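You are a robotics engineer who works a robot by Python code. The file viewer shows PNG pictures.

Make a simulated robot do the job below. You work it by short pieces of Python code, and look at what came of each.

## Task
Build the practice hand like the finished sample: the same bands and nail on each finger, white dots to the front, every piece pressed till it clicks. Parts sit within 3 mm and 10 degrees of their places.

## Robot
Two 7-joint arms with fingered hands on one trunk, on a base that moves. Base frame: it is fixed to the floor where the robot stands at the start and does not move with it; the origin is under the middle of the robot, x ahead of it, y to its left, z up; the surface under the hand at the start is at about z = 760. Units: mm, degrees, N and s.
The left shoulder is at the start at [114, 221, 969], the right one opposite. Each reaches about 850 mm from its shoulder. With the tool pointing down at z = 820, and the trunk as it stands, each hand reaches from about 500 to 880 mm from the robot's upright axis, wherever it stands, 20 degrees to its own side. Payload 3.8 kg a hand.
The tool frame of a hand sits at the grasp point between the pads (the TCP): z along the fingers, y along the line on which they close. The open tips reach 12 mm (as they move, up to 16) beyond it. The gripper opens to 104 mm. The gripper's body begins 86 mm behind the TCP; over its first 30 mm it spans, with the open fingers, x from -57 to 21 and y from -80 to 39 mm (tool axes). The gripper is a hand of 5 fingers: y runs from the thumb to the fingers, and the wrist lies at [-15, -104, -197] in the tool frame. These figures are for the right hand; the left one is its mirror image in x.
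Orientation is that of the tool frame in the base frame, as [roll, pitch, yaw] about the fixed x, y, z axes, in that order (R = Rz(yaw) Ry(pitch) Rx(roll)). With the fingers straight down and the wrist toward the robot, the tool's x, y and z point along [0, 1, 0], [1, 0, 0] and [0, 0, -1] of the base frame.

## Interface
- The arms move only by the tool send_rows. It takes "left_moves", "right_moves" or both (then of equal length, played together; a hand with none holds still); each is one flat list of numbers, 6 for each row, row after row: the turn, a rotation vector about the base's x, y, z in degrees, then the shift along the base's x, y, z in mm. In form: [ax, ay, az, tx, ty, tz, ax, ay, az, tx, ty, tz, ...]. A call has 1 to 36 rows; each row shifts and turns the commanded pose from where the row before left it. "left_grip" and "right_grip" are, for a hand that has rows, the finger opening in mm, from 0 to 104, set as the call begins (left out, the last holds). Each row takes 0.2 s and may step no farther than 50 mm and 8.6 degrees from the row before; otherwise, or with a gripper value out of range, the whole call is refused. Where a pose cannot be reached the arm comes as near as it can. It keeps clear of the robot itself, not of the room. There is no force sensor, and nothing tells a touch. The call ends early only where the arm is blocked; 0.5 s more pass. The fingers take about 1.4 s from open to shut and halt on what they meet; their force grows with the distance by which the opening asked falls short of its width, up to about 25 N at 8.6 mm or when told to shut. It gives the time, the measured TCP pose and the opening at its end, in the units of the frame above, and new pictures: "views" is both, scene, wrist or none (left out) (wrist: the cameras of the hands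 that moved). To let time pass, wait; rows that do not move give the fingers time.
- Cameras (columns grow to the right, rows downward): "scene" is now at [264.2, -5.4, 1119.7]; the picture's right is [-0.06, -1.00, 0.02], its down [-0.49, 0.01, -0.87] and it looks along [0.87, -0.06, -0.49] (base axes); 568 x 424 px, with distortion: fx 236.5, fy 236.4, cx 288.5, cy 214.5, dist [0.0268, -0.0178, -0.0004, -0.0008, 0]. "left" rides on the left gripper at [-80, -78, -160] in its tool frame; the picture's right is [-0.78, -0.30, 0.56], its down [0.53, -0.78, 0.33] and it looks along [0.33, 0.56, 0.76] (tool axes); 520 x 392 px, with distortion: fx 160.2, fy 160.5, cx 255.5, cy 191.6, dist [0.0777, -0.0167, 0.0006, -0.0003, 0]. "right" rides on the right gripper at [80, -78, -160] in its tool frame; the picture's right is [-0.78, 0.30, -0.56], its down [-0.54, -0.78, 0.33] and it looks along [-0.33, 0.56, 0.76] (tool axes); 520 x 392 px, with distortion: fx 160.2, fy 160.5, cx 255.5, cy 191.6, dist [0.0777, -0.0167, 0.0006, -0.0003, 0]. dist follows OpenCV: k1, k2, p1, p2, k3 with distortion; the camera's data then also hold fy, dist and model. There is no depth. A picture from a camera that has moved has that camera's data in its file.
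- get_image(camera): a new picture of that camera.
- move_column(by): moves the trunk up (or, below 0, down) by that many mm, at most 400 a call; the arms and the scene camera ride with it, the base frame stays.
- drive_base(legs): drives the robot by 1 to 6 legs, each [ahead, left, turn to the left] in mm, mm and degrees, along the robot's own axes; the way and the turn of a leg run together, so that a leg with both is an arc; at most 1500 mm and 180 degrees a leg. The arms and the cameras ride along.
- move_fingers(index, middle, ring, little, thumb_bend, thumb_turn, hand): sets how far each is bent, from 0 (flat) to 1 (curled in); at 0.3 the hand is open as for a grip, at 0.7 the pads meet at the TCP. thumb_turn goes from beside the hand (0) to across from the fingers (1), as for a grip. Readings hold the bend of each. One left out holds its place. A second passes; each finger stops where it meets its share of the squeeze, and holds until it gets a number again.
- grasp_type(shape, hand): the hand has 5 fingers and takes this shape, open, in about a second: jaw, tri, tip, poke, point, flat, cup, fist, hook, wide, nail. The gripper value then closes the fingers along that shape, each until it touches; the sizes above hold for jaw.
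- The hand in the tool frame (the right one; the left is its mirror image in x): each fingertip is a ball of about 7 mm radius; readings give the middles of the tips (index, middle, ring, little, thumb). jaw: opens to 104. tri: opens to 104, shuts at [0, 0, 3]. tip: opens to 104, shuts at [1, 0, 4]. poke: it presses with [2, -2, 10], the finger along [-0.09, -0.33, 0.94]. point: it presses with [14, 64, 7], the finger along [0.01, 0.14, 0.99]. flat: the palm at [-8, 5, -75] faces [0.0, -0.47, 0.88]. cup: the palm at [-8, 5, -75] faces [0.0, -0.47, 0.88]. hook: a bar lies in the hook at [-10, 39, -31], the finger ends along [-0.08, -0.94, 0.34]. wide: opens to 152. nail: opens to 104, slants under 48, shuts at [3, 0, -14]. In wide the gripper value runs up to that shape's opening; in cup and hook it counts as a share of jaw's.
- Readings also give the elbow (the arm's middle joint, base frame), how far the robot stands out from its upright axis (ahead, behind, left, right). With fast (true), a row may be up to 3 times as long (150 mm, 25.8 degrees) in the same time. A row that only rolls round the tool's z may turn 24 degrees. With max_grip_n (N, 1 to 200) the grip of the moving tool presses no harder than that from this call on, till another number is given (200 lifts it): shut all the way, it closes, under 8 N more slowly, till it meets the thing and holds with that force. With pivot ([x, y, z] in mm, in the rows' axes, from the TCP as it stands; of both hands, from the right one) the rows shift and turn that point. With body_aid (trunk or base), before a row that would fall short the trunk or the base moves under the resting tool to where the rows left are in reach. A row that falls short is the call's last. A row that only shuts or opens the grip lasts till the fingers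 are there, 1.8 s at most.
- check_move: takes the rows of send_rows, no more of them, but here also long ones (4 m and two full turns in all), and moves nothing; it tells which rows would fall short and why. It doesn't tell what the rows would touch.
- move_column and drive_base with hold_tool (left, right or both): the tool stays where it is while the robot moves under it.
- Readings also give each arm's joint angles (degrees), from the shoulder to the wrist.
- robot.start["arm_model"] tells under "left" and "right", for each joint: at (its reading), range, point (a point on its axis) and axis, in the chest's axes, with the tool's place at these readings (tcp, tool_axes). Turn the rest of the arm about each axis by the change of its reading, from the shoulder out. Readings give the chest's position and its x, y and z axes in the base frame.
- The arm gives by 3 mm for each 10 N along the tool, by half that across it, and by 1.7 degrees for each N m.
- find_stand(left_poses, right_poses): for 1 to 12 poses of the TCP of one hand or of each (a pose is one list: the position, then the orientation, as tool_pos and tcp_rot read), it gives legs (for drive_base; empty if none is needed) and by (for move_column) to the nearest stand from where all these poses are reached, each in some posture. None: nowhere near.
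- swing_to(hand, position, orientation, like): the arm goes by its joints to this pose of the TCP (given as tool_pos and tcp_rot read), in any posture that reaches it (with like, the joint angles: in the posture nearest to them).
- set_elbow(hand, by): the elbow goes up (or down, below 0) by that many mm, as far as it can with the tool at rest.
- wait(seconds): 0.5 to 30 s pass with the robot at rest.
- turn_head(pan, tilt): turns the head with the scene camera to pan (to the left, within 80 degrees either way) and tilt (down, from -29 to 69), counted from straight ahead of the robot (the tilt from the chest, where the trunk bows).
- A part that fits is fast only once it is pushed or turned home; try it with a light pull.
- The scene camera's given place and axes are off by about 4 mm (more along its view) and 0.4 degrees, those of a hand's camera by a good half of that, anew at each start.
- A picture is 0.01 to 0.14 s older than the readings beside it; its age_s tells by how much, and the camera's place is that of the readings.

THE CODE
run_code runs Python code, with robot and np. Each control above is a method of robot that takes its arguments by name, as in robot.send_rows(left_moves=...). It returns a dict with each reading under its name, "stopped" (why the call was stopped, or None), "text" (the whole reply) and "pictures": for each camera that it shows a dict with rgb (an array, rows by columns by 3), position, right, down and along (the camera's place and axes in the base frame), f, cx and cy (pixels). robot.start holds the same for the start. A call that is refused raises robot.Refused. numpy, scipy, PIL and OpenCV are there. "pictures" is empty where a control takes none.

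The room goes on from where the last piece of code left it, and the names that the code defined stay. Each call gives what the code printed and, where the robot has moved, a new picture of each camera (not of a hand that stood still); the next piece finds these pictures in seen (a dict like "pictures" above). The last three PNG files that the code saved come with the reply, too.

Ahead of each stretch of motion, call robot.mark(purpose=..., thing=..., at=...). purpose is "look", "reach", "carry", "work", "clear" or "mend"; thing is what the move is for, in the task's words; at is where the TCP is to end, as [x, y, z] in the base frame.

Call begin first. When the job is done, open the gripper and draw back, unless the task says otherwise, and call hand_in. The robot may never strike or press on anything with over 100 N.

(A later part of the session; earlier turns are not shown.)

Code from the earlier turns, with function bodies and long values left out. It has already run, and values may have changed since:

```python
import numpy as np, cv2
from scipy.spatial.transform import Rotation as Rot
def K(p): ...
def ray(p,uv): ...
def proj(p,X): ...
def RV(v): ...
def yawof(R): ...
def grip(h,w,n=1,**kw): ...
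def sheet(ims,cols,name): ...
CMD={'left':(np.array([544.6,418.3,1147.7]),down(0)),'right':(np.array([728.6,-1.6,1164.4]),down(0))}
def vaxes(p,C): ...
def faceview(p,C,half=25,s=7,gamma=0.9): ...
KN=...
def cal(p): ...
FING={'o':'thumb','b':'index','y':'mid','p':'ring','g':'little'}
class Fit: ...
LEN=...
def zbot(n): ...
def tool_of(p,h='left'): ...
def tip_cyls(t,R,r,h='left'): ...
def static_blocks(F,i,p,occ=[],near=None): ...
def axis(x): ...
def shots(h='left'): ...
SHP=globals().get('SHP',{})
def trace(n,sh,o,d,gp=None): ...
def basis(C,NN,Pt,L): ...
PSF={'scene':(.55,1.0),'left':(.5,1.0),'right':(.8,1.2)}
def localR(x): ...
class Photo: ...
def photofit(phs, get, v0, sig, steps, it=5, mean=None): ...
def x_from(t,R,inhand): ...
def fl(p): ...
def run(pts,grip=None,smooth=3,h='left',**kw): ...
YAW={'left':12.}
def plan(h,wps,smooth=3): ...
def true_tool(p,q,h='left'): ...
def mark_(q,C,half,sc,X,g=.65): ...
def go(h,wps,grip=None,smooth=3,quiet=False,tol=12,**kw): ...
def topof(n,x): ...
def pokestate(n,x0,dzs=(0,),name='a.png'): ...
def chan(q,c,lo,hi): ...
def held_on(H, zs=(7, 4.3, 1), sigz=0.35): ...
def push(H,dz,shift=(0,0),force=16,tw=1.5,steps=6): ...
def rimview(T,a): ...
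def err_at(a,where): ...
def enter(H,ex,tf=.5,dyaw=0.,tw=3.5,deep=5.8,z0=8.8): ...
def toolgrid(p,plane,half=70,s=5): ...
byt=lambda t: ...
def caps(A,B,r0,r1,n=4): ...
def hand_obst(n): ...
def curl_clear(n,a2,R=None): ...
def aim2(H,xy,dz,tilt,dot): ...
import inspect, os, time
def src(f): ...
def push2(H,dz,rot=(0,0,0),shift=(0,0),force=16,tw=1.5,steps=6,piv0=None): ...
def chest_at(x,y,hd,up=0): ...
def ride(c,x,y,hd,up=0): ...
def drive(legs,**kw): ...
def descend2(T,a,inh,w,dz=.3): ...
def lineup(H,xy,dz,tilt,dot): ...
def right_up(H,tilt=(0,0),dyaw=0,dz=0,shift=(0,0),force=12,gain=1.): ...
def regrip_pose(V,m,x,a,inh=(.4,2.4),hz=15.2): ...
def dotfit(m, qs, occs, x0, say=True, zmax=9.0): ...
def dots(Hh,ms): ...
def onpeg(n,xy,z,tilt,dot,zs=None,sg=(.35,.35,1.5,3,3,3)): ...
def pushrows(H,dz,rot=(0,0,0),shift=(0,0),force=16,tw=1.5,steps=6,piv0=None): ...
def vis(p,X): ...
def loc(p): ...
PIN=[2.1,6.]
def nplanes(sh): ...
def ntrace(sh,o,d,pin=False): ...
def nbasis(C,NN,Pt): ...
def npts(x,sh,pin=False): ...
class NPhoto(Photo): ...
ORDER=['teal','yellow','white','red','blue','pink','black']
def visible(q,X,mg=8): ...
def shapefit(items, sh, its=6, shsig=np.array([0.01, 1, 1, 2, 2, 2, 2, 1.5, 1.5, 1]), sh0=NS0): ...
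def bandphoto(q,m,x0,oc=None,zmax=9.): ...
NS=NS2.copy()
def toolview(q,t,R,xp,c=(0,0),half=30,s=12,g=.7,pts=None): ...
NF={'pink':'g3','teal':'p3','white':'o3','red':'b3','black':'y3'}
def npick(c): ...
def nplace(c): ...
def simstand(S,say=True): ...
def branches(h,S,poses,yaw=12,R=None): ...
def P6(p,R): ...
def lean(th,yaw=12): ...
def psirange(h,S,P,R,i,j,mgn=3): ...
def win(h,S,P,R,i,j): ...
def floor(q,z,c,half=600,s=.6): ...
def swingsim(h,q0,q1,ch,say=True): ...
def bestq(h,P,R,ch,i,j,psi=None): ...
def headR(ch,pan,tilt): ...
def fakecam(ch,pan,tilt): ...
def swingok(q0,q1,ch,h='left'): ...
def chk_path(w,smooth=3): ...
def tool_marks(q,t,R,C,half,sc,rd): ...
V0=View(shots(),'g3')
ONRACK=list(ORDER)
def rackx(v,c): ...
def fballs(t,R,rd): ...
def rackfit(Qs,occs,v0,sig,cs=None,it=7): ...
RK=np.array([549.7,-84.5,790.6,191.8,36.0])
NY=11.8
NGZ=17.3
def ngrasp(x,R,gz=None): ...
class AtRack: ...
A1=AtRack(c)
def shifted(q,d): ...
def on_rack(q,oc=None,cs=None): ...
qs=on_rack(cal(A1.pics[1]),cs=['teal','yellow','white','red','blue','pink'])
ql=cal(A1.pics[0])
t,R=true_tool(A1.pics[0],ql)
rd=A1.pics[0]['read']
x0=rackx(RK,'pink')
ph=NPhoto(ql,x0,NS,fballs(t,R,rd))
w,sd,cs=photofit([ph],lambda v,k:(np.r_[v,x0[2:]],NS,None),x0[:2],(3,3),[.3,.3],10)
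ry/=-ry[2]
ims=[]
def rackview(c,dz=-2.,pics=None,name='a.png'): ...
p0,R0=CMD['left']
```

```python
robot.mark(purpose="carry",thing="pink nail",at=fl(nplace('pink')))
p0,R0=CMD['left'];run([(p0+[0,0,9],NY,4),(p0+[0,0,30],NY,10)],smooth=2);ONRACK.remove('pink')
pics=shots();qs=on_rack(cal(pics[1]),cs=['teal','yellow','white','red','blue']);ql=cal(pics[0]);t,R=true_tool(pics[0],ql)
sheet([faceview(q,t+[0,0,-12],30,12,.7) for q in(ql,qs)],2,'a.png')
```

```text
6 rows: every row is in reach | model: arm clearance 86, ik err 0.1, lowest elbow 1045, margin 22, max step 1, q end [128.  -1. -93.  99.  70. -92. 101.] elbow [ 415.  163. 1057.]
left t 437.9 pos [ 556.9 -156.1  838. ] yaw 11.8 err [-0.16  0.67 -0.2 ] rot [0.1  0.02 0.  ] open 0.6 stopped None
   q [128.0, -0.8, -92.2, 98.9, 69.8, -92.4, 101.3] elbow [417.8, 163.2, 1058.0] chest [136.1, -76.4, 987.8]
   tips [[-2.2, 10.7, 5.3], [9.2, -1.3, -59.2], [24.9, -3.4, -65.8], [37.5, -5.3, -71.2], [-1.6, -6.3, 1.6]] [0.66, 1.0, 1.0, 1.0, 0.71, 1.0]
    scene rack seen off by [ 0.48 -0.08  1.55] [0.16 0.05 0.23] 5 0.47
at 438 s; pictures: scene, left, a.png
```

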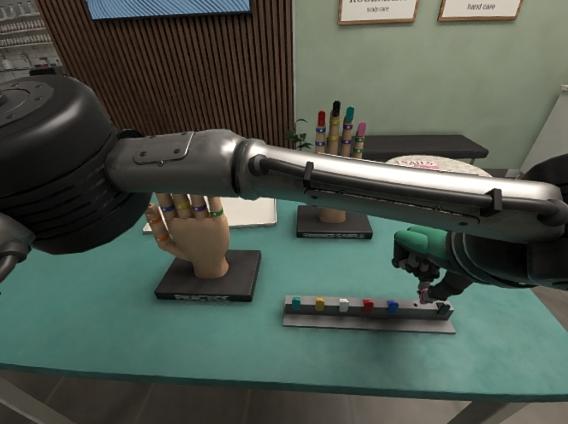

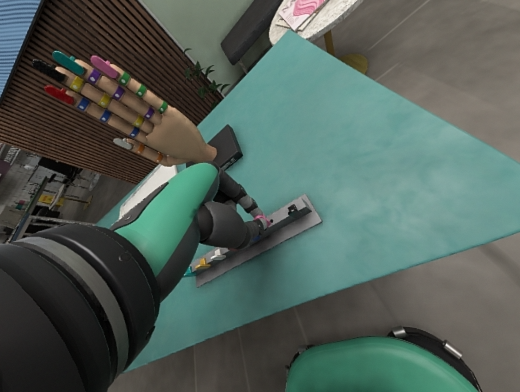

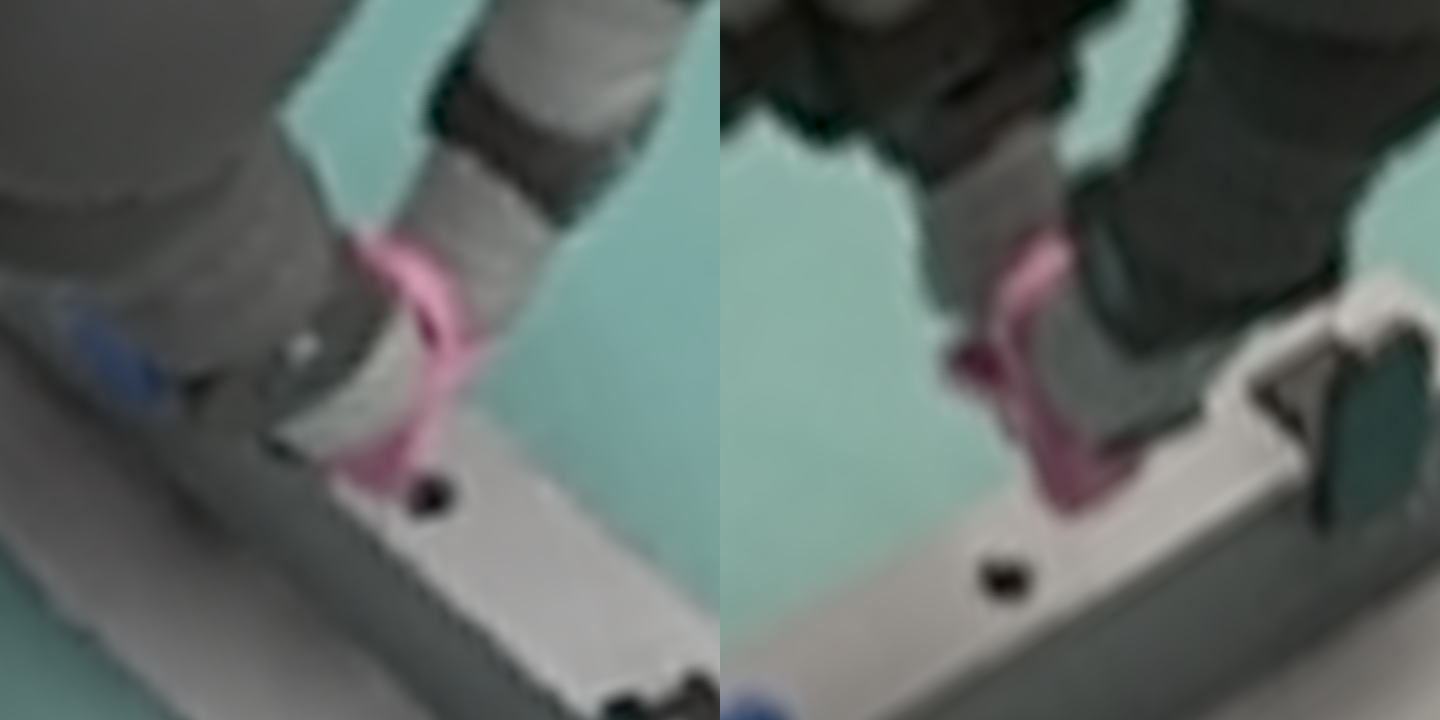

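```python
def fballs(t,R,rd):
    T_=np.array(rd['left_fingertips']);o=[]
    for j,ch_ in((4,[(2.8,4.,7.3),(1,-3,8.),(-3,-11,10.5),(-6,-19,11),(-10,-28,12),(-16,-42,15),(-24,-57,20),(-1.5,9.5,3.8)]),(0,[(1.2,2.3,6.3),(3.5,-3,7.3),(7,-10,9),(11,-18,8.5),(16,-28,9.5),(20,-45,9.5),(3.5,8.5,3.3)])):
        for dy,dz,r_ in ch_: o.append((*(t+R@([.2,T_[j,1]+dy,{4:2.6,0:4.2}[j]+dz])),r_))
    return o
def nfit(Q,oc,x0,sig,starts=None,it=8,reps=2,say=True):
    best=None
    for d in starts or [np.zeros(6)]:
        v=np.array(x0,float)+d
        for rep in range(reps):
            phs=[NPhoto(q,v,NS,oc,pin=True) for q in Q];phs=[p for p in phs if p.m.sum()>30]
            v,sd,c=photofit(phs,lambda v,k:(v,NS,None),v,sig,[.3,.3,.4,1.2,1.2,2],it,mean=x0)
        c/=sum(p.m.sum() for p in phs)
        if say and starts: print('     ',v,'%.3f'%c)
        if best is None or c<best[2]: best=(v,sd,c,phs)
    return best
def nail_x(t,R,pitch,cy=2.,cx=0.,gz=NGZ):
    # the plate's point under the pads (tool z=7) lies at (cx,cy); pitch>0: top leans to the index
    Rn=R@RV([pitch,0,0])@np.array([[0,-1,0],[-1,0,0],[0,0,-1.]]);o=t+R@np.array([cx,cy,7.])-Rn@np.array([NS[0]+NS[1]/2,0,gz-7]);return x_from(np.zeros(3),np.eye(3),(o,Rn))
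rd=pics[0]['read'];d=np.array(rd['left_tool_pos'])+[-1.4,-.8,-1]-t;ql=shifted(ql,d);t=t+d;oc=fballs(t,R,rd)
x0=nail_x(t,R,12);print(x0,nail_x(t,R,0))
v,sd,c_,phs=nfit([ql,qs],oc,x0,(2,2,2,8,6,8),[nail_x(t,R,p)-x0 for p in(4,12,20)])
print(v,sd,'in hand',R.T@(v[:3]-t),np.round(R.T@localR(v),2))
sheet([mark_(q,t+[0,0,-12],24,16,npts(v,NS,True)) for q in(ql,qs)]+[p.pics(t+[0,0,-12],24,16)[1] for p in phs],2,'a.png')
```

```text
[ 562.66 -155.39  818.33   11.82    2.53  191.9 ] [ 564.92 -154.92  819.69    0.07    0.02  191.9 ]
      [ 563.43 -154.93  819.11   12.57    7.15  200.31] 1.325
      [ 563.41 -154.97  819.15   12.53    7.16  200.17] 1.299
      [ 563.37 -154.91  819.24   11.43    6.23  200.64] 1.256
[ 563.37 -154.91  819.24   11.43    6.23  200.64] [0.12 0.12 0.17 0.66 0.72 0.74] in hand [ 0.33  8.13 17.75] [[-0.16 -0.99  0.06]
 [-0.96  0.17  0.21]
 [-0.22 -0.03 -0.97]]
at 438 s; pictures: a.png
```

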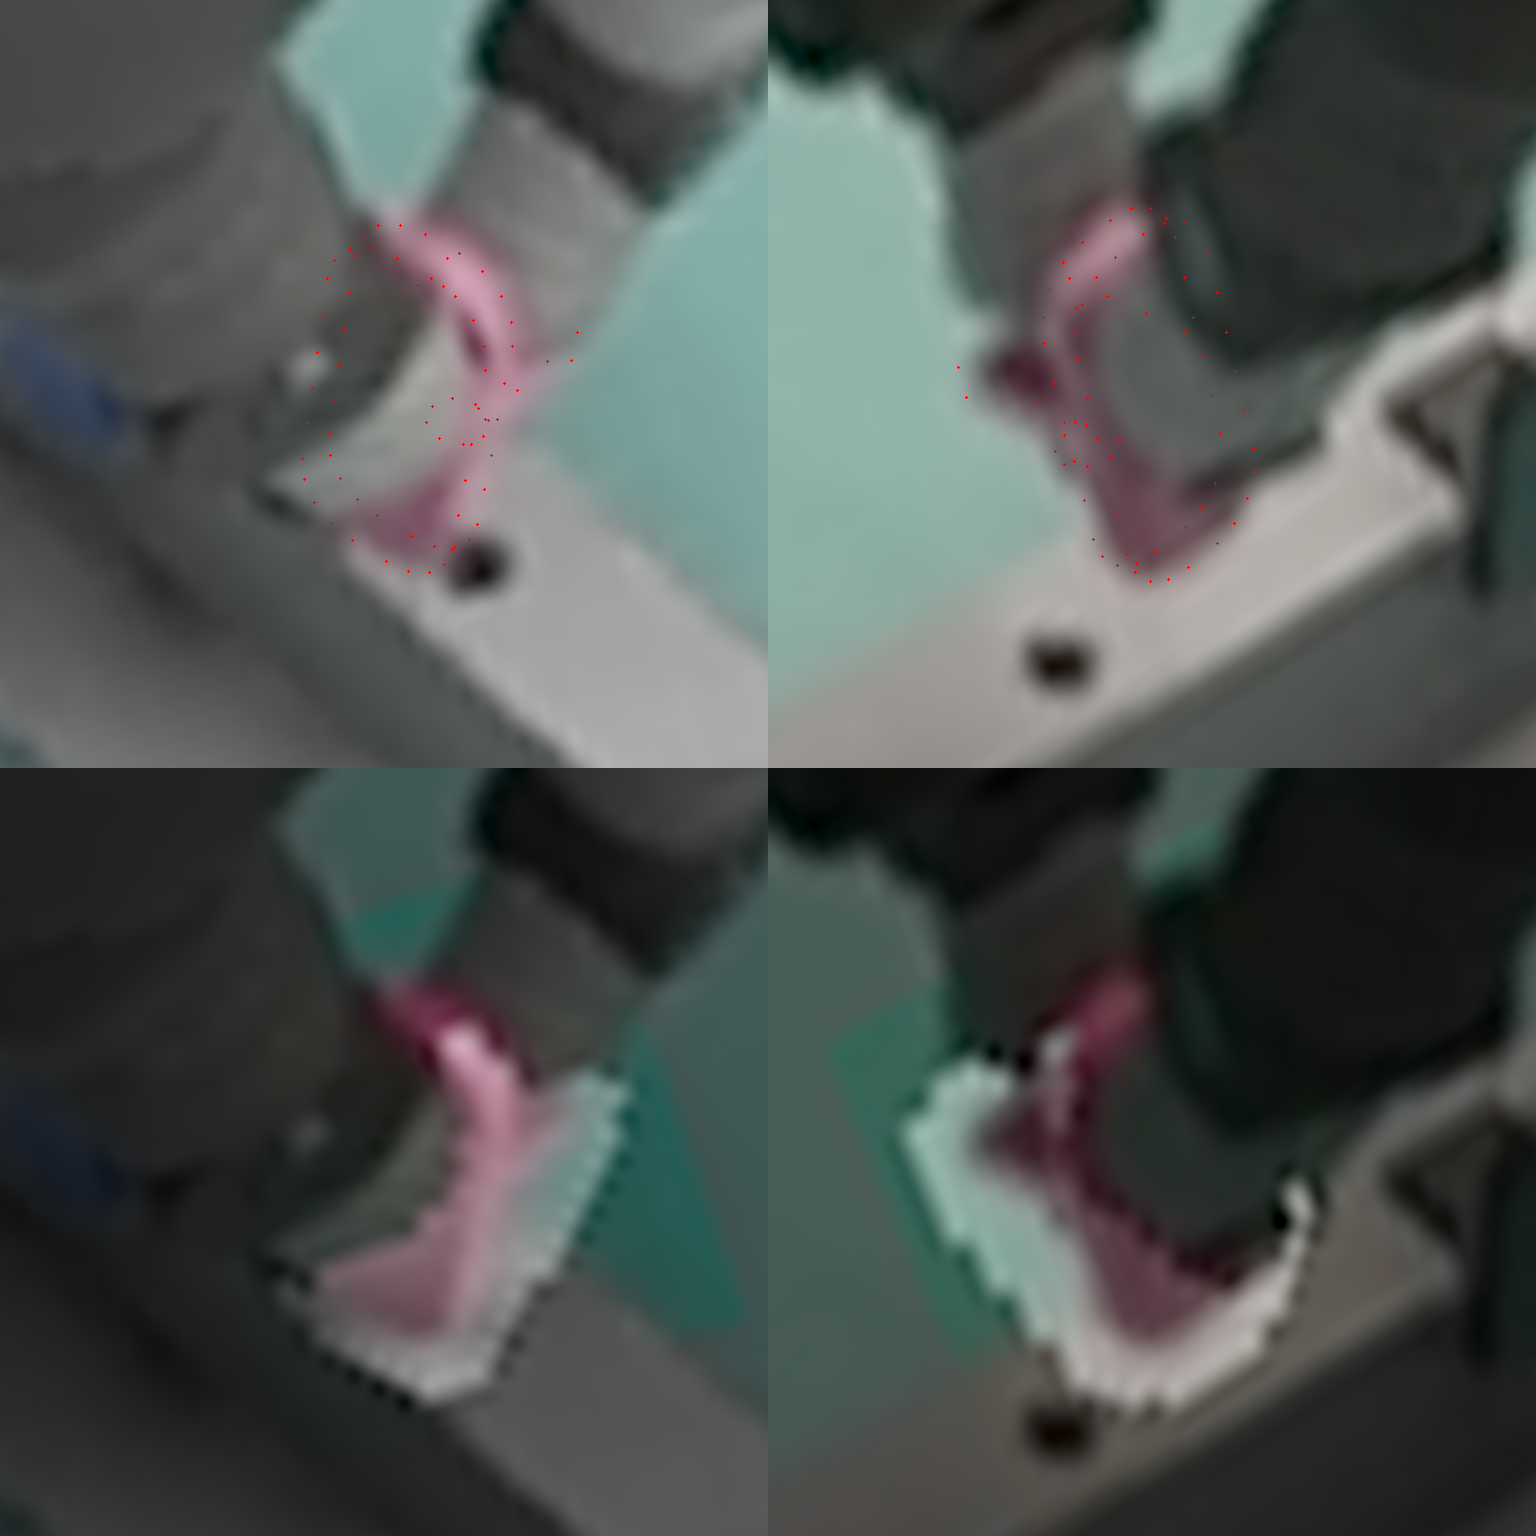

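```python
lib29=r'''
# finger shapes (tool frame, y from the tip's reading): tip y,z,r, joint y,z,r, x scale, x offset
FS={4:np.array([2.8,6.6,7.3,-4.,-8.,9.,1.08,.2]),0:np.array([1.2,6.5,6.3,7.,-6.,7.,1.,.2])}
def fspheres(j,y0,f,d=(0,0,0)):
    sg=-1 if j==4 else 1;A=np.array([f[7],y0+f[0],f[1]]);B=np.array([f[7],y0+f[3],f[4]]);o=[(*(A+(B-A)*s),f[2]+(f[5]-f[2])*s,f[6]) for s in np.linspace(0,1,7)]
    if j==4: o+=[(*(B+[0,-3.5*k,-6.5*k]),f[5]+.8+.5*k,f[6]) for k in (.5,1,2,3,4)]
    else: o+=[(*(B+[0,2.8*k,-5.5*k]),f[5]+.3*k,f[6]) for k in (.5,1,2,3,4)]
    u=(A-B)/np.linalg.norm(A-B);n=np.array([0,sg*u[2],-sg*u[1]])
    o+=[(*(A+n*(f[2]-.9-.25*k*k)+u*(1.5+1.7*k)),1.25,3.4) for k in(0,1,2,3)]
    o=np.array(o);o[:,:3]+=d;return o
def ftrace(sp,o,d):
    T=np.full(len(d),np.inf,np.float32)
    for sx in np.unique(sp[:,4]):
        S=sp[sp[:,4]==sx];k=np.array([1/sx,1,1]);dd=(d*k).astype(np.float32);a=(dd*dd).sum(1)[:,None];v=((S[:,:3]-o)*k).astype(np.float32);b=dd@v.T
        c=np.cross(dd[:,None,:],v[None]);D=a*S[:,3].astype(np.float32)**2-(c*c).sum(2)
        T=np.minimum(T,np.where(D>0,(b-np.sqrt(np.maximum(D,0)))/a,np.inf).min(1))
    return T
class GPhoto(Photo):
    # nail and the two fingertips before a smooth background
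    def __init__(s,q,P,t,R,ss=3,pad=3,grid=3.5,excl=None):
        s.q=q;s.ss=ss;s.t=t;s.R=R;uv=proj(q,P);H,W=q['rgb'].shape[:2]
        u0,v0=np.maximum(np.floor(uv.min(0)-pad),0).astype(int);u1,v1=np.minimum(np.ceil(uv.max(0)+pad)+1,[W,H]).astype(int);s.box=(u0,v0,u1,v1);s.h,s.w=v1-v0,u1-u0
        gu=u0-.5+(np.arange(s.w*ss)+.5)/ss;gv=v0-.5+(np.arange(s.h*ss)+.5)/ss;U,V_=np.meshgrid(gu,gv)
        rg=np.random.default_rng(1);s.d=ray(q,np.c_[U.ravel(),V_.ravel()]+rg.uniform(-.5,.5,(U.size,2))/ss);s.dt=s.d@R
        s.img=cv2.cvtColor(np.ascontiguousarray(q['rgb'][v0:v1,u0:u1],np.float32)/255,cv2.COLOR_RGB2YCrCb).reshape(-1,3)*255
        m=np.zeros((s.h,s.w),np.uint8);cv2.fillConvexPoly(m,cv2.convexHull(np.round(uv-[u0,v0]).astype(np.int32)),1);s.m=m=cv2.dilate(m,cv2.getStructuringElement(cv2.MORPH_ELLIPSE,(2*pad-1,2*pad-1))).ravel()>0
        gx=np.arange(0,s.w+grid,grid);gy=np.arange(0,s.h+grid,grid);bx=np.maximum(0,1-abs(np.arange(s.w)[:,None]-gx)/grid);by=np.maximum(0,1-abs(np.arange(s.h)[:,None]-gy)/grid)
        G=np.kron(by,bx)[m].astype(np.float32);use=G.sum(0)>0;s.G=G[:,use];Dx=np.kron(np.eye(len(gy)),np.diff(np.eye(len(gx)),axis=0));Dy=np.kron(np.diff(np.eye(len(gy)),axis=0),np.eye(len(gx)));Dd=np.vstack([Dx,Dy]);Dd=Dd[(Dd[:,~use]==0).all(1)][:,use];s.LG=Dd.T@Dd
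        s.wt=np.ones(m.sum());s.y=s.img[m];s.cache={}
    def memo(s,key,f):
        if key not in s.cache:
            if len(s.cache)>60: s.cache.clear()
            s.cache[key]=f()
        return s.cache[key]
    def cover(s,x,sps,tipx=None):
        o=(s.q['position']-s.t)@s.R;Ts=[s.memo(sp.tobytes(),lambda:ftrace(sp,o,s.dt)) for sp in sps];Tf=np.minimum(*Ts);N=len(Tf);Tn=np.full(N,np.inf,np.float32);Bn=np.zeros((N,1),np.float32)
        if x is not None:
            def f():
                R=localR(x);on=(s.q['position']-x[:3])@R;C,NN,Pt=ntrace(NS,on,s.d@R,True);return np.where(C>=0,np.linalg.norm(Pt-on,axis=1),np.inf),nbasis(C,NN,Pt)[:,:-1]
            Tn,Bn=s.memo(x.tobytes(),f)
        Tp=np.full(N,np.inf,np.float32);Bp=np.zeros((N,0),np.float32)
        if tipx is not None:
            def f():
                m,xp=tipx;R=localR(xp);op=(s.q['position']-xp[:3])@R;C,NN,Pt,L=trace(m,SHP[m],op,s.d@R);B=basis(C,NN,Pt,L)[:,[0,1,2,3,4,5,6,7,8,10,13,14,15,29,30,31,32,33]];return np.where(C>=0,np.linalg.norm(Pt-op,axis=1),np.inf),B
            Tp,Bp=s.memo(b't'+tipx[1].tobytes(),f)
        # the pads give: the nail wins where it lies less than 0.3 mm inside a pad
        vn=(Tn<Tf+.3)&(Tn<=Tp)&np.isfinite(Tn);vp=~vn&(Tp<Tf);vt=~vn&~vp&np.isfinite(Tf)&(Ts[0]<=Ts[1]);vi=~vn&~vp&np.isfinite(Tf)&~vt
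        B=np.c_[Bn*vn[:,None],Bp*vp[:,None],vt,vi,~(vn|vp|vt|vi)].astype(np.float32);s.nn=Bn.shape[1]
        B=B.reshape(s.h,s.ss,s.w,s.ss,-1).mean((1,3));k=B.shape[-1]
        return [cv2.GaussianBlur(B,(0,0),sg,borderType=cv2.BORDER_REPLICATE).reshape(-1,k)[s.m] for sg in PSF[s.q['cam']]]
    def design(s,B): return np.c_[B[:,:-3],B[:,-3:-2]*s.G,B[:,-2:-1]*s.G,B[:,-1:]*s.G]
    def linear(s,Bs,reps=2):
        nb=Bs[0].shape[1]-3;ng=len(s.LG)
        for rep in range(reps):
            s.sol=[];s.res=[]
            for k,chs in((0,[0]),(1,[1,2])):
                A=s.design(Bs[k]);Aw=A*s.wt[:,None].astype(np.float32);H=(A.T@Aw).astype(float);lam=np.full(nb,.03 if k==0 else .3);lam[0]=.002
                if nb>s.nn: lam[s.nn+np.array([0,10,13,16])]=.003
                H[np.arange(nb),np.arange(nb)]+=lam
                for j in range(3): i=slice(nb+j*ng,nb+(j+1)*ng);H[i,i]+=((.04 if k==0 else .2) if j==2 else (.03 if k==0 else 3.))*s.LG+(1e-4 if j==2 or k==0 else .01)*np.eye(ng)
                y=s.y[:,chs]-(100 if k==0 else 128);Hi=np.linalg.inv(H);c=Hi@(Aw.T@y);s.sol.append((A,Aw,Hi,c));s.res.append(A@c-y)
            e2=(s.res[0][:,0]/6)**2+((s.res[1]/3)**2).sum(1);s.cost=np.log1p(e2/2).sum()*2
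            if rep<reps-1: s.wt=1/(1+e2/2)
        s.wnext=1/(1+e2/2);s.lay=None
    def pred(s,Bs):
        nb=Bs[0].shape[1]-3;ng=len(s.LG)
        if s.lay is None: s.lay=[[s.G@c[nb+j*ng:nb+(j+1)*ng] for j in range(3)] for A,Aw,Hi,c in s.sol]
        return [B[:,:-3]@so[3][:nb]+sum(B[:,nb+j,None]*L[j] for j in range(3)) for B,so,L in zip(Bs,s.sol,s.lay)]
def tipregion(t,R,rd,r=7.5):
    T_=np.array(rd['left_fingertips']);u=np.random.default_rng(0).normal(size=(80,3));u/=np.linalg.norm(u,axis=1)[:,None]
    return np.vstack([t+(np.array([0,T_[j,1]+dy,z])+r_*u)@R.T for j,dy,z,r_ in((4,2,6.5,r+1),(0,1.2,6.5,r),(4,-1,0,r+1),(0,4,0,r))])
'''
open('lib29.py','w').write(lib29);exec(lib29)
# calibration on the empty pinch: hand camera at three openings, head camera from the side
cal_items=[(V0.Q[0],V0.t,V0.R,V0.pics[0]['read']),(V0.Q[1],V0.t,V0.R,V0.pics[0]['read'])]
phs=[GPhoto(q,tipregion(t_,R_,rd_),t_,R_) for q,t_,R_,rd_ in cal_items]
def getF(v,k):
    T_=np.array(cal_items[k][3]['left_fingertips']);d=v[16:19] if k==1 else np.zeros(3)
    return None,[fspheres(4,T_[4,1],v[:8],d),fspheres(0,T_[0,1],v[8:16],d)]
v0=np.r_[FS[4],FS[0],0,0,0];sg=np.r_[1.5,1.5,1,2,1,1,.1,.7,1.5,1.5,1,2,1,1,.1,.7,.6,.6,.6];st=np.r_[np.tile([.3,.3,.25,.4,.4,.3,.04,.3],2),.3,.3,.3]
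t0=time.time();vF,sd,c_=photofit(phs,getF,v0,sg,st,12);print(time.time()-t0,vF[:8],vF[8:16],vF[16:],c_/sum(p.m.sum() for p in phs))
sheet([i for p in phs for i in p.pics(V0.t+[0,0,-4],22,12)],4,'a.png') if 0 else sheet([i for p in phs for i in p.pics(V0.t+[0,0,-4],24,14)],2,'a.png')
```

```text
10.346379518508911 [ 0.81  6.11  8.2  -5.92 -7.69  9.07  0.99  0.13] [ 0.38  7.25  6.53  7.41 -5.92  7.82  1.03 -1.26] [-0.04  0.56 -0.51] 0.6652081579712377
at 438 s; pictures: a.png
```

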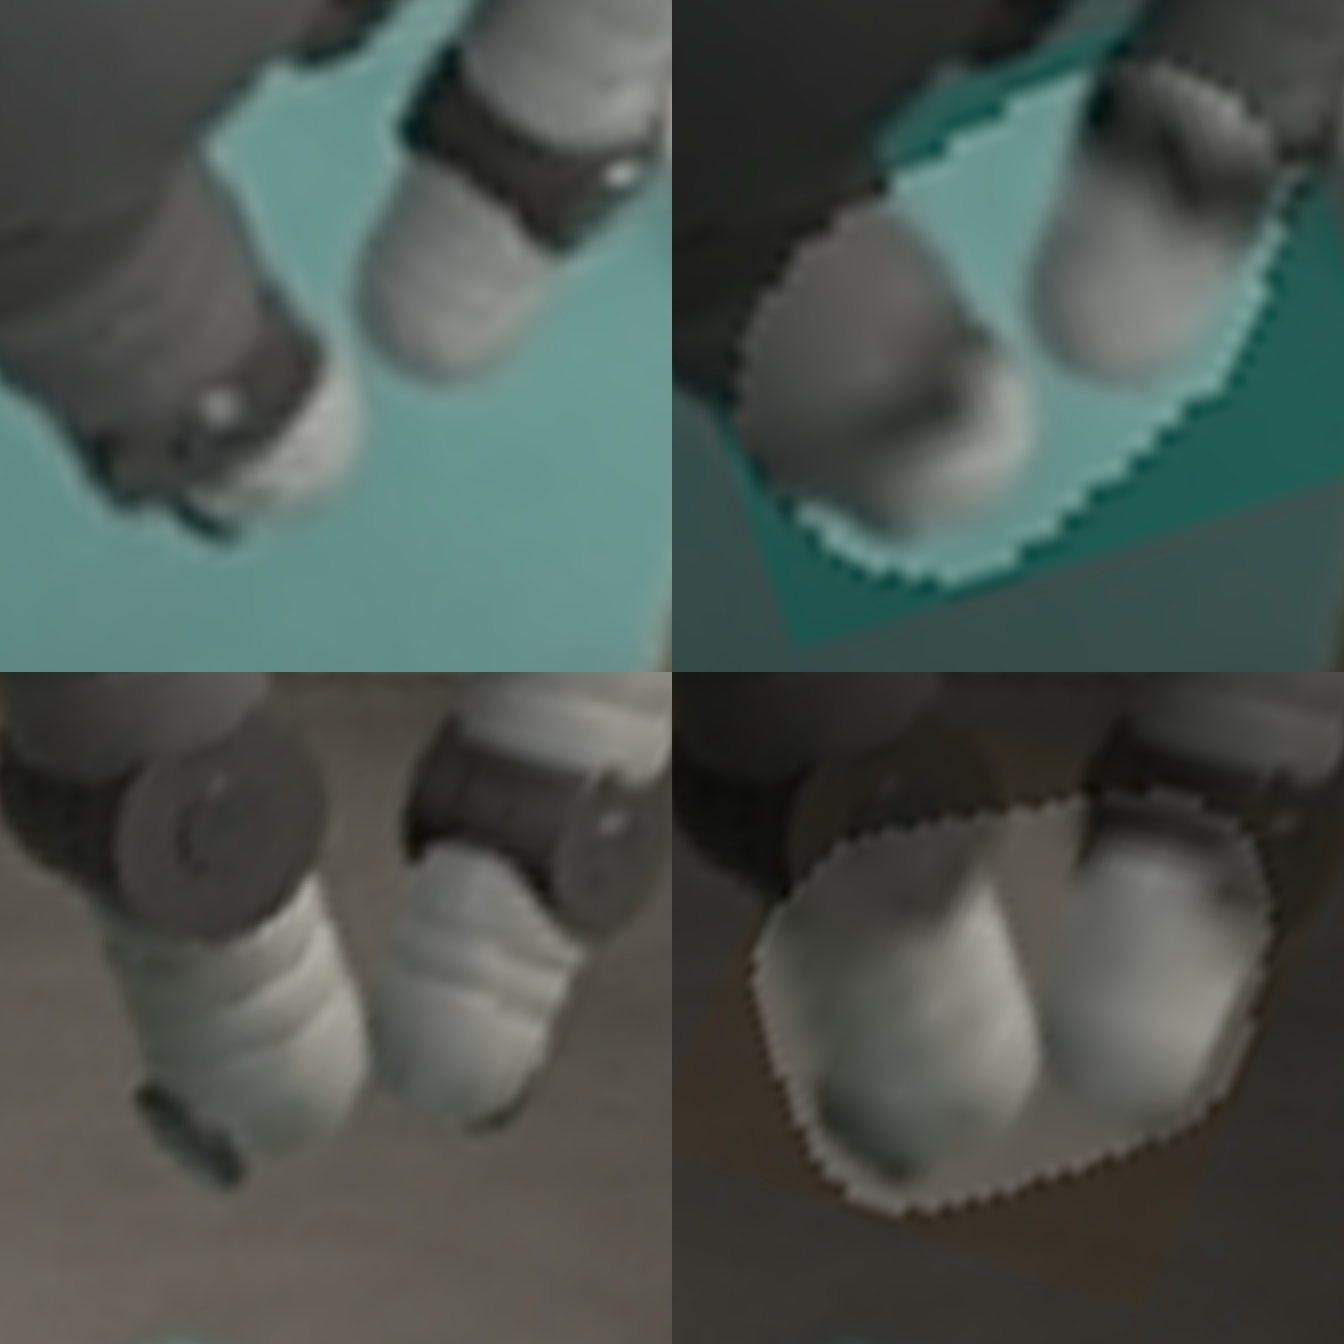

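```python
FS={4:vF[:8].copy(),0:vF[8:16].copy()}
lib30=r'''
class NHeld:
    # v: nail (6), thumb shift (3), index shift (3), shift of hand and nail as the head camera sees them (3), [fingertip piece x,y,z]
    def __init__(s,c,pics,Q,t,R,x0,sig=(2,2,2,8,6,8),fd=None,starts=None,it=8,tip=None,ssig=.8,fsig=(.5,1.,.8),tsig=(1,1,.5),say=True):
        s.c=c;s.pics=pics;s.Q=Q;s.t=t;s.R=R;s.cmd=pics[0]['cmd']['left'];rd=pics[0]['read'];T_=np.array(rd['left_fingertips']);s.y0=(T_[4,1],T_[0,1]) if fd is None else fd[0];s.tip=tip;best=None
        m0=np.r_[x0,np.zeros(6) if fd is None else fd[1],0,0,0];sg=np.r_[sig,fsig,fsig,[ssig]*3];st=np.r_[.3,.3,.4,1.2,1.2,2,[.3]*9]
        if tip: m0=np.r_[m0,tip[1][:3]];sg=np.r_[sg,tsig];st=np.r_[st,.3,.3,.4]
        for d in starts or [np.zeros(6)]:
            v=m0.copy();v[:6]+=d
            if best is None:
                P=np.vstack([npts(m0[:6],NS,True),npts(m0[:6],NS,True)+[0,0,-1.5],tipregion(t,R,rd,6.5)]+([ring(tip[1][:3]+[0,0,z],SHP[tip[0]][0]*k,16) for z,k in((0,1),(LEN[tip[0]],.75))] if tip else []));phs=[GPhoto(q,P,t,R) for q in Q]
            for p in phs: p.wt=np.ones(p.m.sum())
            v,sd,cs=photofit(phs,s.get,v,sg,st,it,mean=m0);cs+=(((v-m0)/sg)**2).sum()*2
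            if starts and say: print('      ',v[:6],round(cs))
            if best is None or cs<best[2]: best=(v,sd,cs)
        s.v,s.sd,s.cost=best;s.phs=phs;s.x=s.v[:6]
        for k,p in enumerate(phs): p.linear(p.cover(*s.get(s.v,k)),4)
        s.inhand=(R.T@(s.x[:3]-t),R.T@localR(s.x));s.fd=(s.y0,s.v[6:12]);M=s.inhand[1]
        s.ang=np.degrees([np.arcsin(M[1,2]),np.arcsin(M[0,2]),np.arcsin(-M[0,0])])
        if say: print(c,'x',s.x,'sd',s.sd[:6],'\n    in hand',s.inhand[0],'pitch roll yaw',s.ang,'fingers',s.v[6:12],'scene shift',s.v[12:15],'cost %.2f'%(s.cost/sum(p.m.sum() for p in phs)))
    def get(s,v,k):
        d=v[12:15] if s.Q[k]['cam']=='scene' else np.zeros(3);dt=s.R.T@d;x=v[:6].copy();x[:3]+=d
        return x,[fspheres(4,s.y0[0],FS[4],v[6:9]+dt),fspheres(0,s.y0[1],FS[0],v[9:12]+dt)],((s.tip[0],np.r_[v[15:18],s.tip[1][3:]]) if s.tip else None)
    def pic(s,name='a.png',half=24,sc=16):
        C=s.x[:3]+[-5,-1,-2 if s.tip else 3];sheet([mark_(q,C,half,sc,npts(s.get(s.v,k)[0],NS,True)) for k,q in enumerate(s.Q)]+[p.pics(C,half,sc)[1] for p in s.phs],2,name)
'''
open('lib30.py','w').write(lib30);exec(lib30)
x0=nail_x(t,R,12);t0=time.time()
N1=NHeld('pink',pics,[ql,qs],t,R,x0,starts=[np.array([0,0,0,0,0,d]) for d in(-8,0,8)],it=9);print(time.time()-t0);N1.pic()
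```

```text
[ 563.64 -154.48  819.24   10.95    7.14  200.64] 1322
       [ 563.59 -154.56  819.21   11.17    7.11  201.06] 1325
       [ 563.63 -154.64  819.17   11.09    7.08  200.87] 1326
pink x [ 563.64 -154.48  819.24   10.95    7.14  200.64] sd [0.14 0.15 0.22 0.42 0.51 0.74] 
    in hand [ 0.69  8.48 17.75] pitch roll yaw [12.03  4.61  8.89] fingers [-0.64  0.29 -1.    0.23 -0.04  0.  ] scene shift [-0.45 -0.37  0.22] cost 1.04
13.266107320785522
at 438 s; pictures: a.png
```

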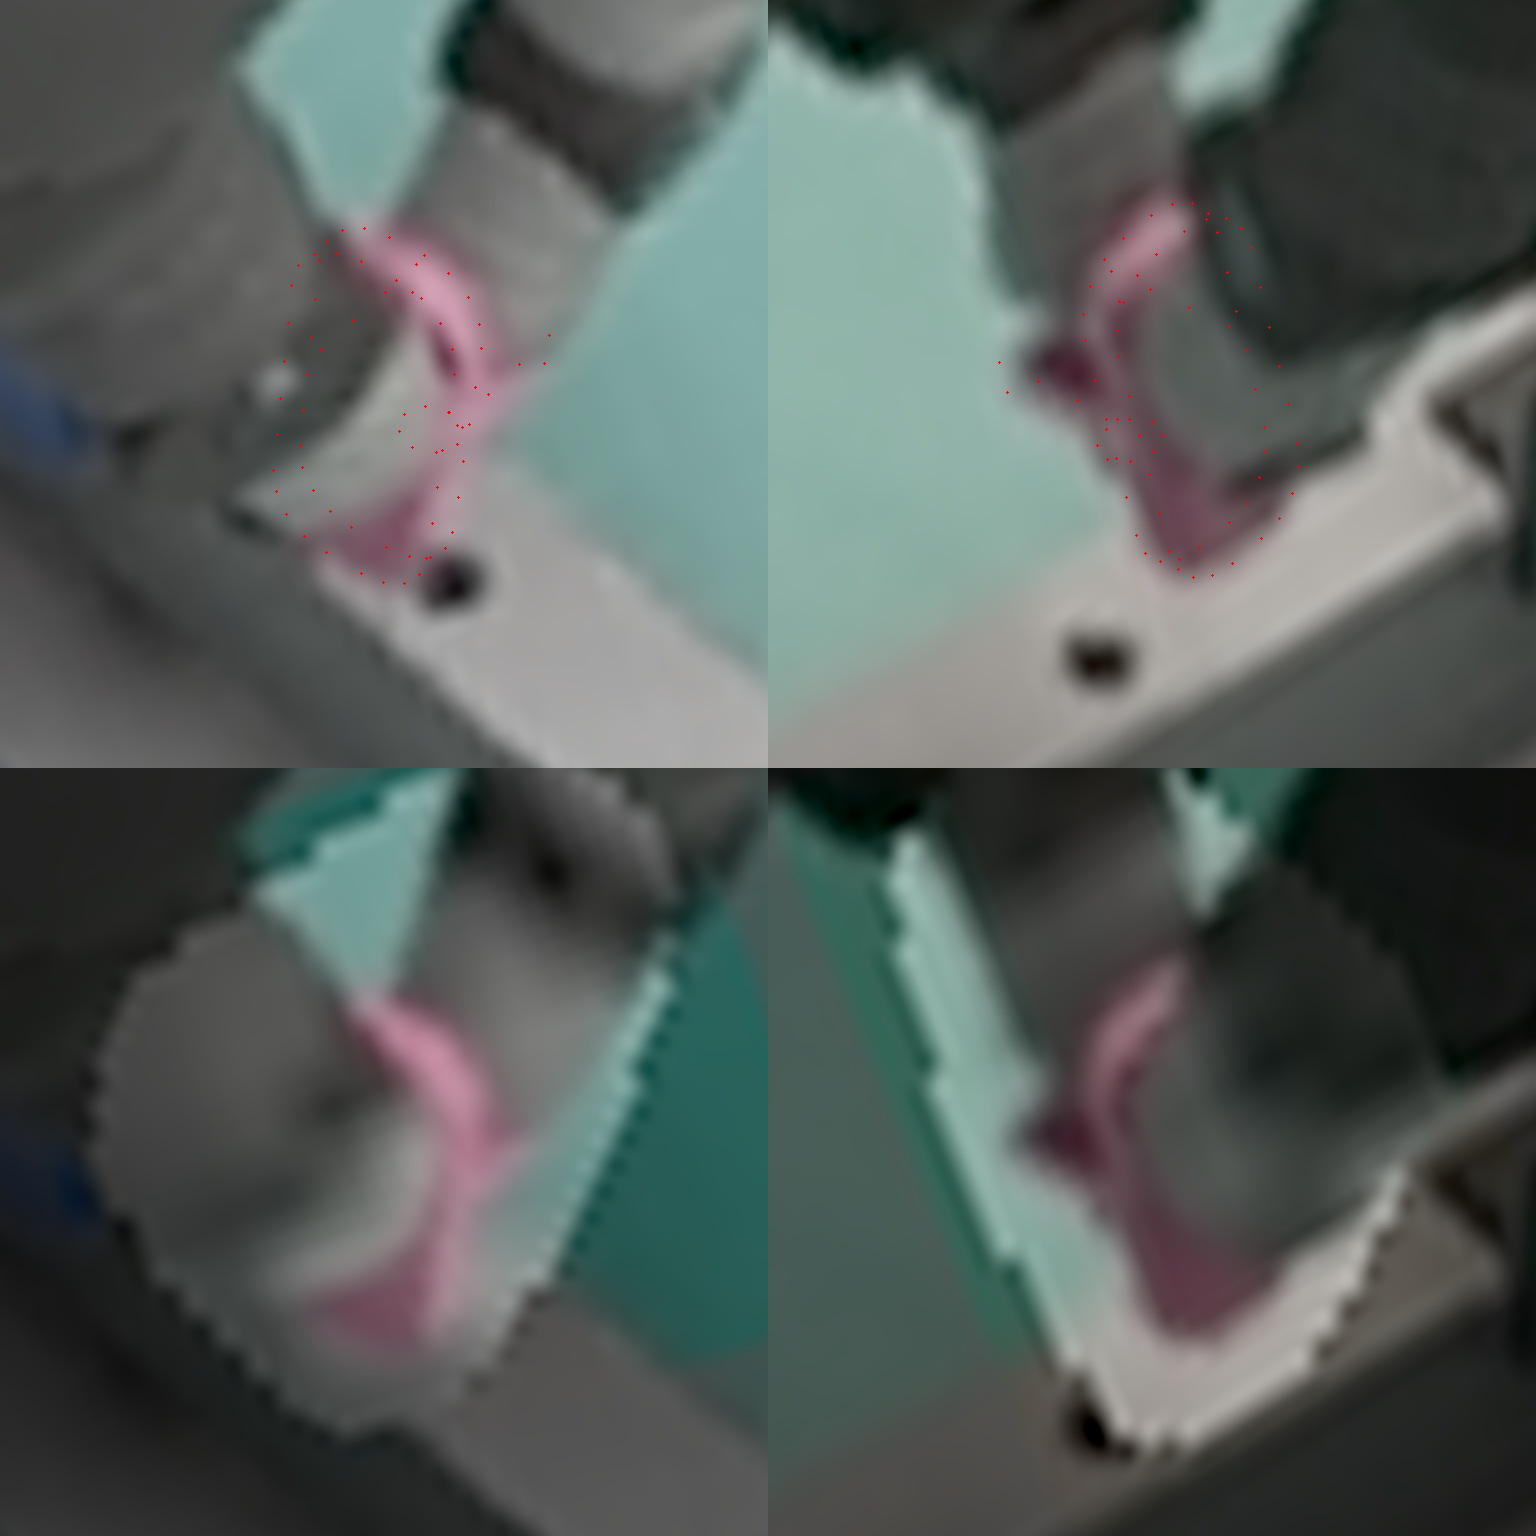

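```python
TIPX={'o3':(0,0,195.),'b3':(.2,.1,192.),'y3':(.2,1.8,186.3),'p3':(.4,-.7,191.),'g3':(0,-.9,198.)}
def tiptop(m): k=KN[FING[m[0]]];return np.array([k[0]+TIPX[m][0],k[1]+TIPX[m][1],zbot(m)+LEN[m]])
def tool_for(inhand,x):
    R=localR(x)@inhand[1].T;return x[:3]-R@inhand[0],R
def ncarry(N,dz=16,yaw=None,err=(-.8,-.6,-1.5)):
    m=NF[N.c];x=np.r_[tiptop(m)+[0,0,dz],0,0,TIPX[m][2] if yaw is None else yaw];t1,R1=tool_for(N.inhand,x);c=t1-err;p0,R0=CMD['left'];zs=max(c[2]+14,{'g3':1030,'p3':1058,'y3':1068,'b3':1068,'o3':0}[m])
    Rm=Rot.from_matrix([R0,R1]).mean([.3,.7]).as_matrix()
    w=[(np.r_[p0[:2]*.85+np.array([555,70])*.15,900],R0,40),(np.array([555,70,zs]),Rm,48),(np.r_[c[:2],zs],R1,35),(c,R1,10)]
    if m=='o3': w=[(np.r_[p0[:2]*.9+np.array([480,70])*.1,880],R0,40),(np.array([470,90,950]),Rm,48),(np.array([468,255,975]),R1,48),(np.r_[c[:2]+[-3,4],c[2]+16],R1,28),(c,R1,10)]
    robot.mark(purpose="carry",thing=N.c+" nail",at=fl(c-[0,0,dz]));assert plan('left',w,3);go('left',w,smooth=3);YAW['left']=yawof(R1)
ncarry(N1,16,196.)
def hand_views():
    pics=shots();t,R=tool_of(pics[0],'left');Q=[]
    for p in pics:
        F=Fit();i=F.view(p);static_blocks(F,i,p,tip_cyls(t,R,p['read'],'left')+[(t[0],t[1],t[2]-32,t[2],13)]+NCYL());F.solve((1.5,1.2,1,.8,.7,.7));Q.append(F.cam(0))
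    t,R=true_tool(pics[0],Q[0]);print('   tool-cmd',t-pics[0]['cmd']['left'][0],'tool-reading',t-pics[0]['read']['left_tool_pos']);return pics,Q,t,R
NAILED=[]
def NCYL(): return [(*(tiptop(NF[c])[:2]+[-4,-1]),tiptop(NF[c])[2]-12,tiptop(NF[c])[2]+15,9) for c in NAILED]
def nlook(N,sig=(1,1,1,3,3,3),tip=True,starts=None,tx=None,**kw):
    pics,Q,t,R=hand_views();m=NF[N.c];tx=np.r_[tiptop(m)-[0,0,LEN[m]],0,0,TIPX[m][2]] if tx is None else tx
    M=NHeld(N.c,pics,Q,t,R,x_from(t,R,N.inhand),sig,N.fd,starts,tip=(m,tx) if tip else None,**kw);nrel(M);return M
def nrel(M):
    m=NF[M.c];xt=np.r_[M.v[15:18],M.tip[1][3:]] if M.tip else np.r_[tiptop(m)-[0,0,LEN[m]],0,0,TIPX[m][2]];M.top=xt[:3]+axis(xt)*LEN[m];Rt=localR(np.r_[0,0,0,0,0,TIPX[m][2]])
    M.pin=M.x[:3]-axis(M.x)*PIN[1];M.rel=M.pin-M.top
    print('    top against nominal',M.top-tiptop(m),'| pin end against hole (world)',M.rel,'origin dz %.1f'%(M.x[2]-M.top[2]),'tilt',M.x[3:5],'yaw %.1f'%M.x[5])
N2=nlook(N1);N2.pic()
```

```text
13 rows: every row is in reach | model: arm clearance 90, ik err 0.2, lowest elbow 1056, margin 17, max step 7, q end [138.  55. -78. 121.  75. -92.  59.] elbow [ 260.  397. 1063.]
left t 441.0 pos [ 561.   152.9 1017.6] yaw 6.0 err [ 0.   -0.59  1.04] rot [-0.01 -0.03 -0.08] open 0.6 stopped None
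   q [136.7, 55.3, -77.9, 121.4, 74.6, -91.0, 59.1] elbow [258.8, 395.7, 1065.5] chest [132.4, -77.8, 992.4]
   tips [[-2.2, 10.7, 5.3], [9.2, -1.3, -59.2], [24.9, -3.4, -65.8], [37.5, -5.3, -71.2], [-1.6, -6.3, 1.6]] [0.66, 1.0, 1.0, 1.0, 0.71, 1.0]
   tool-cmd [ 0.16 -2.07 -1.05] tool-reading [ 0.16 -1.48 -2.09]
pink x [572.72 155.09 999.29   4.83  -2.7  193.73] sd [0.14 0.13 0.18 0.52 0.51 0.47] 
    in hand [ 0.91  8.16 18.52] pitch roll yaw [16.76  1.45  6.49] fingers [-0.89  0.38 -0.36  0.59  0.56  0.3 ] scene shift [0.72 0.57 0.78] cost 1.21
    top against nominal [ 0.07  0.55 -0.13] | pin end against hole (world) [ 0.27 -1.47  9.86] origin dz 15.8 tilt [ 4.83 -2.7 ] yaw 193.7
at 441 s; pictures: scene, left, a.png
```

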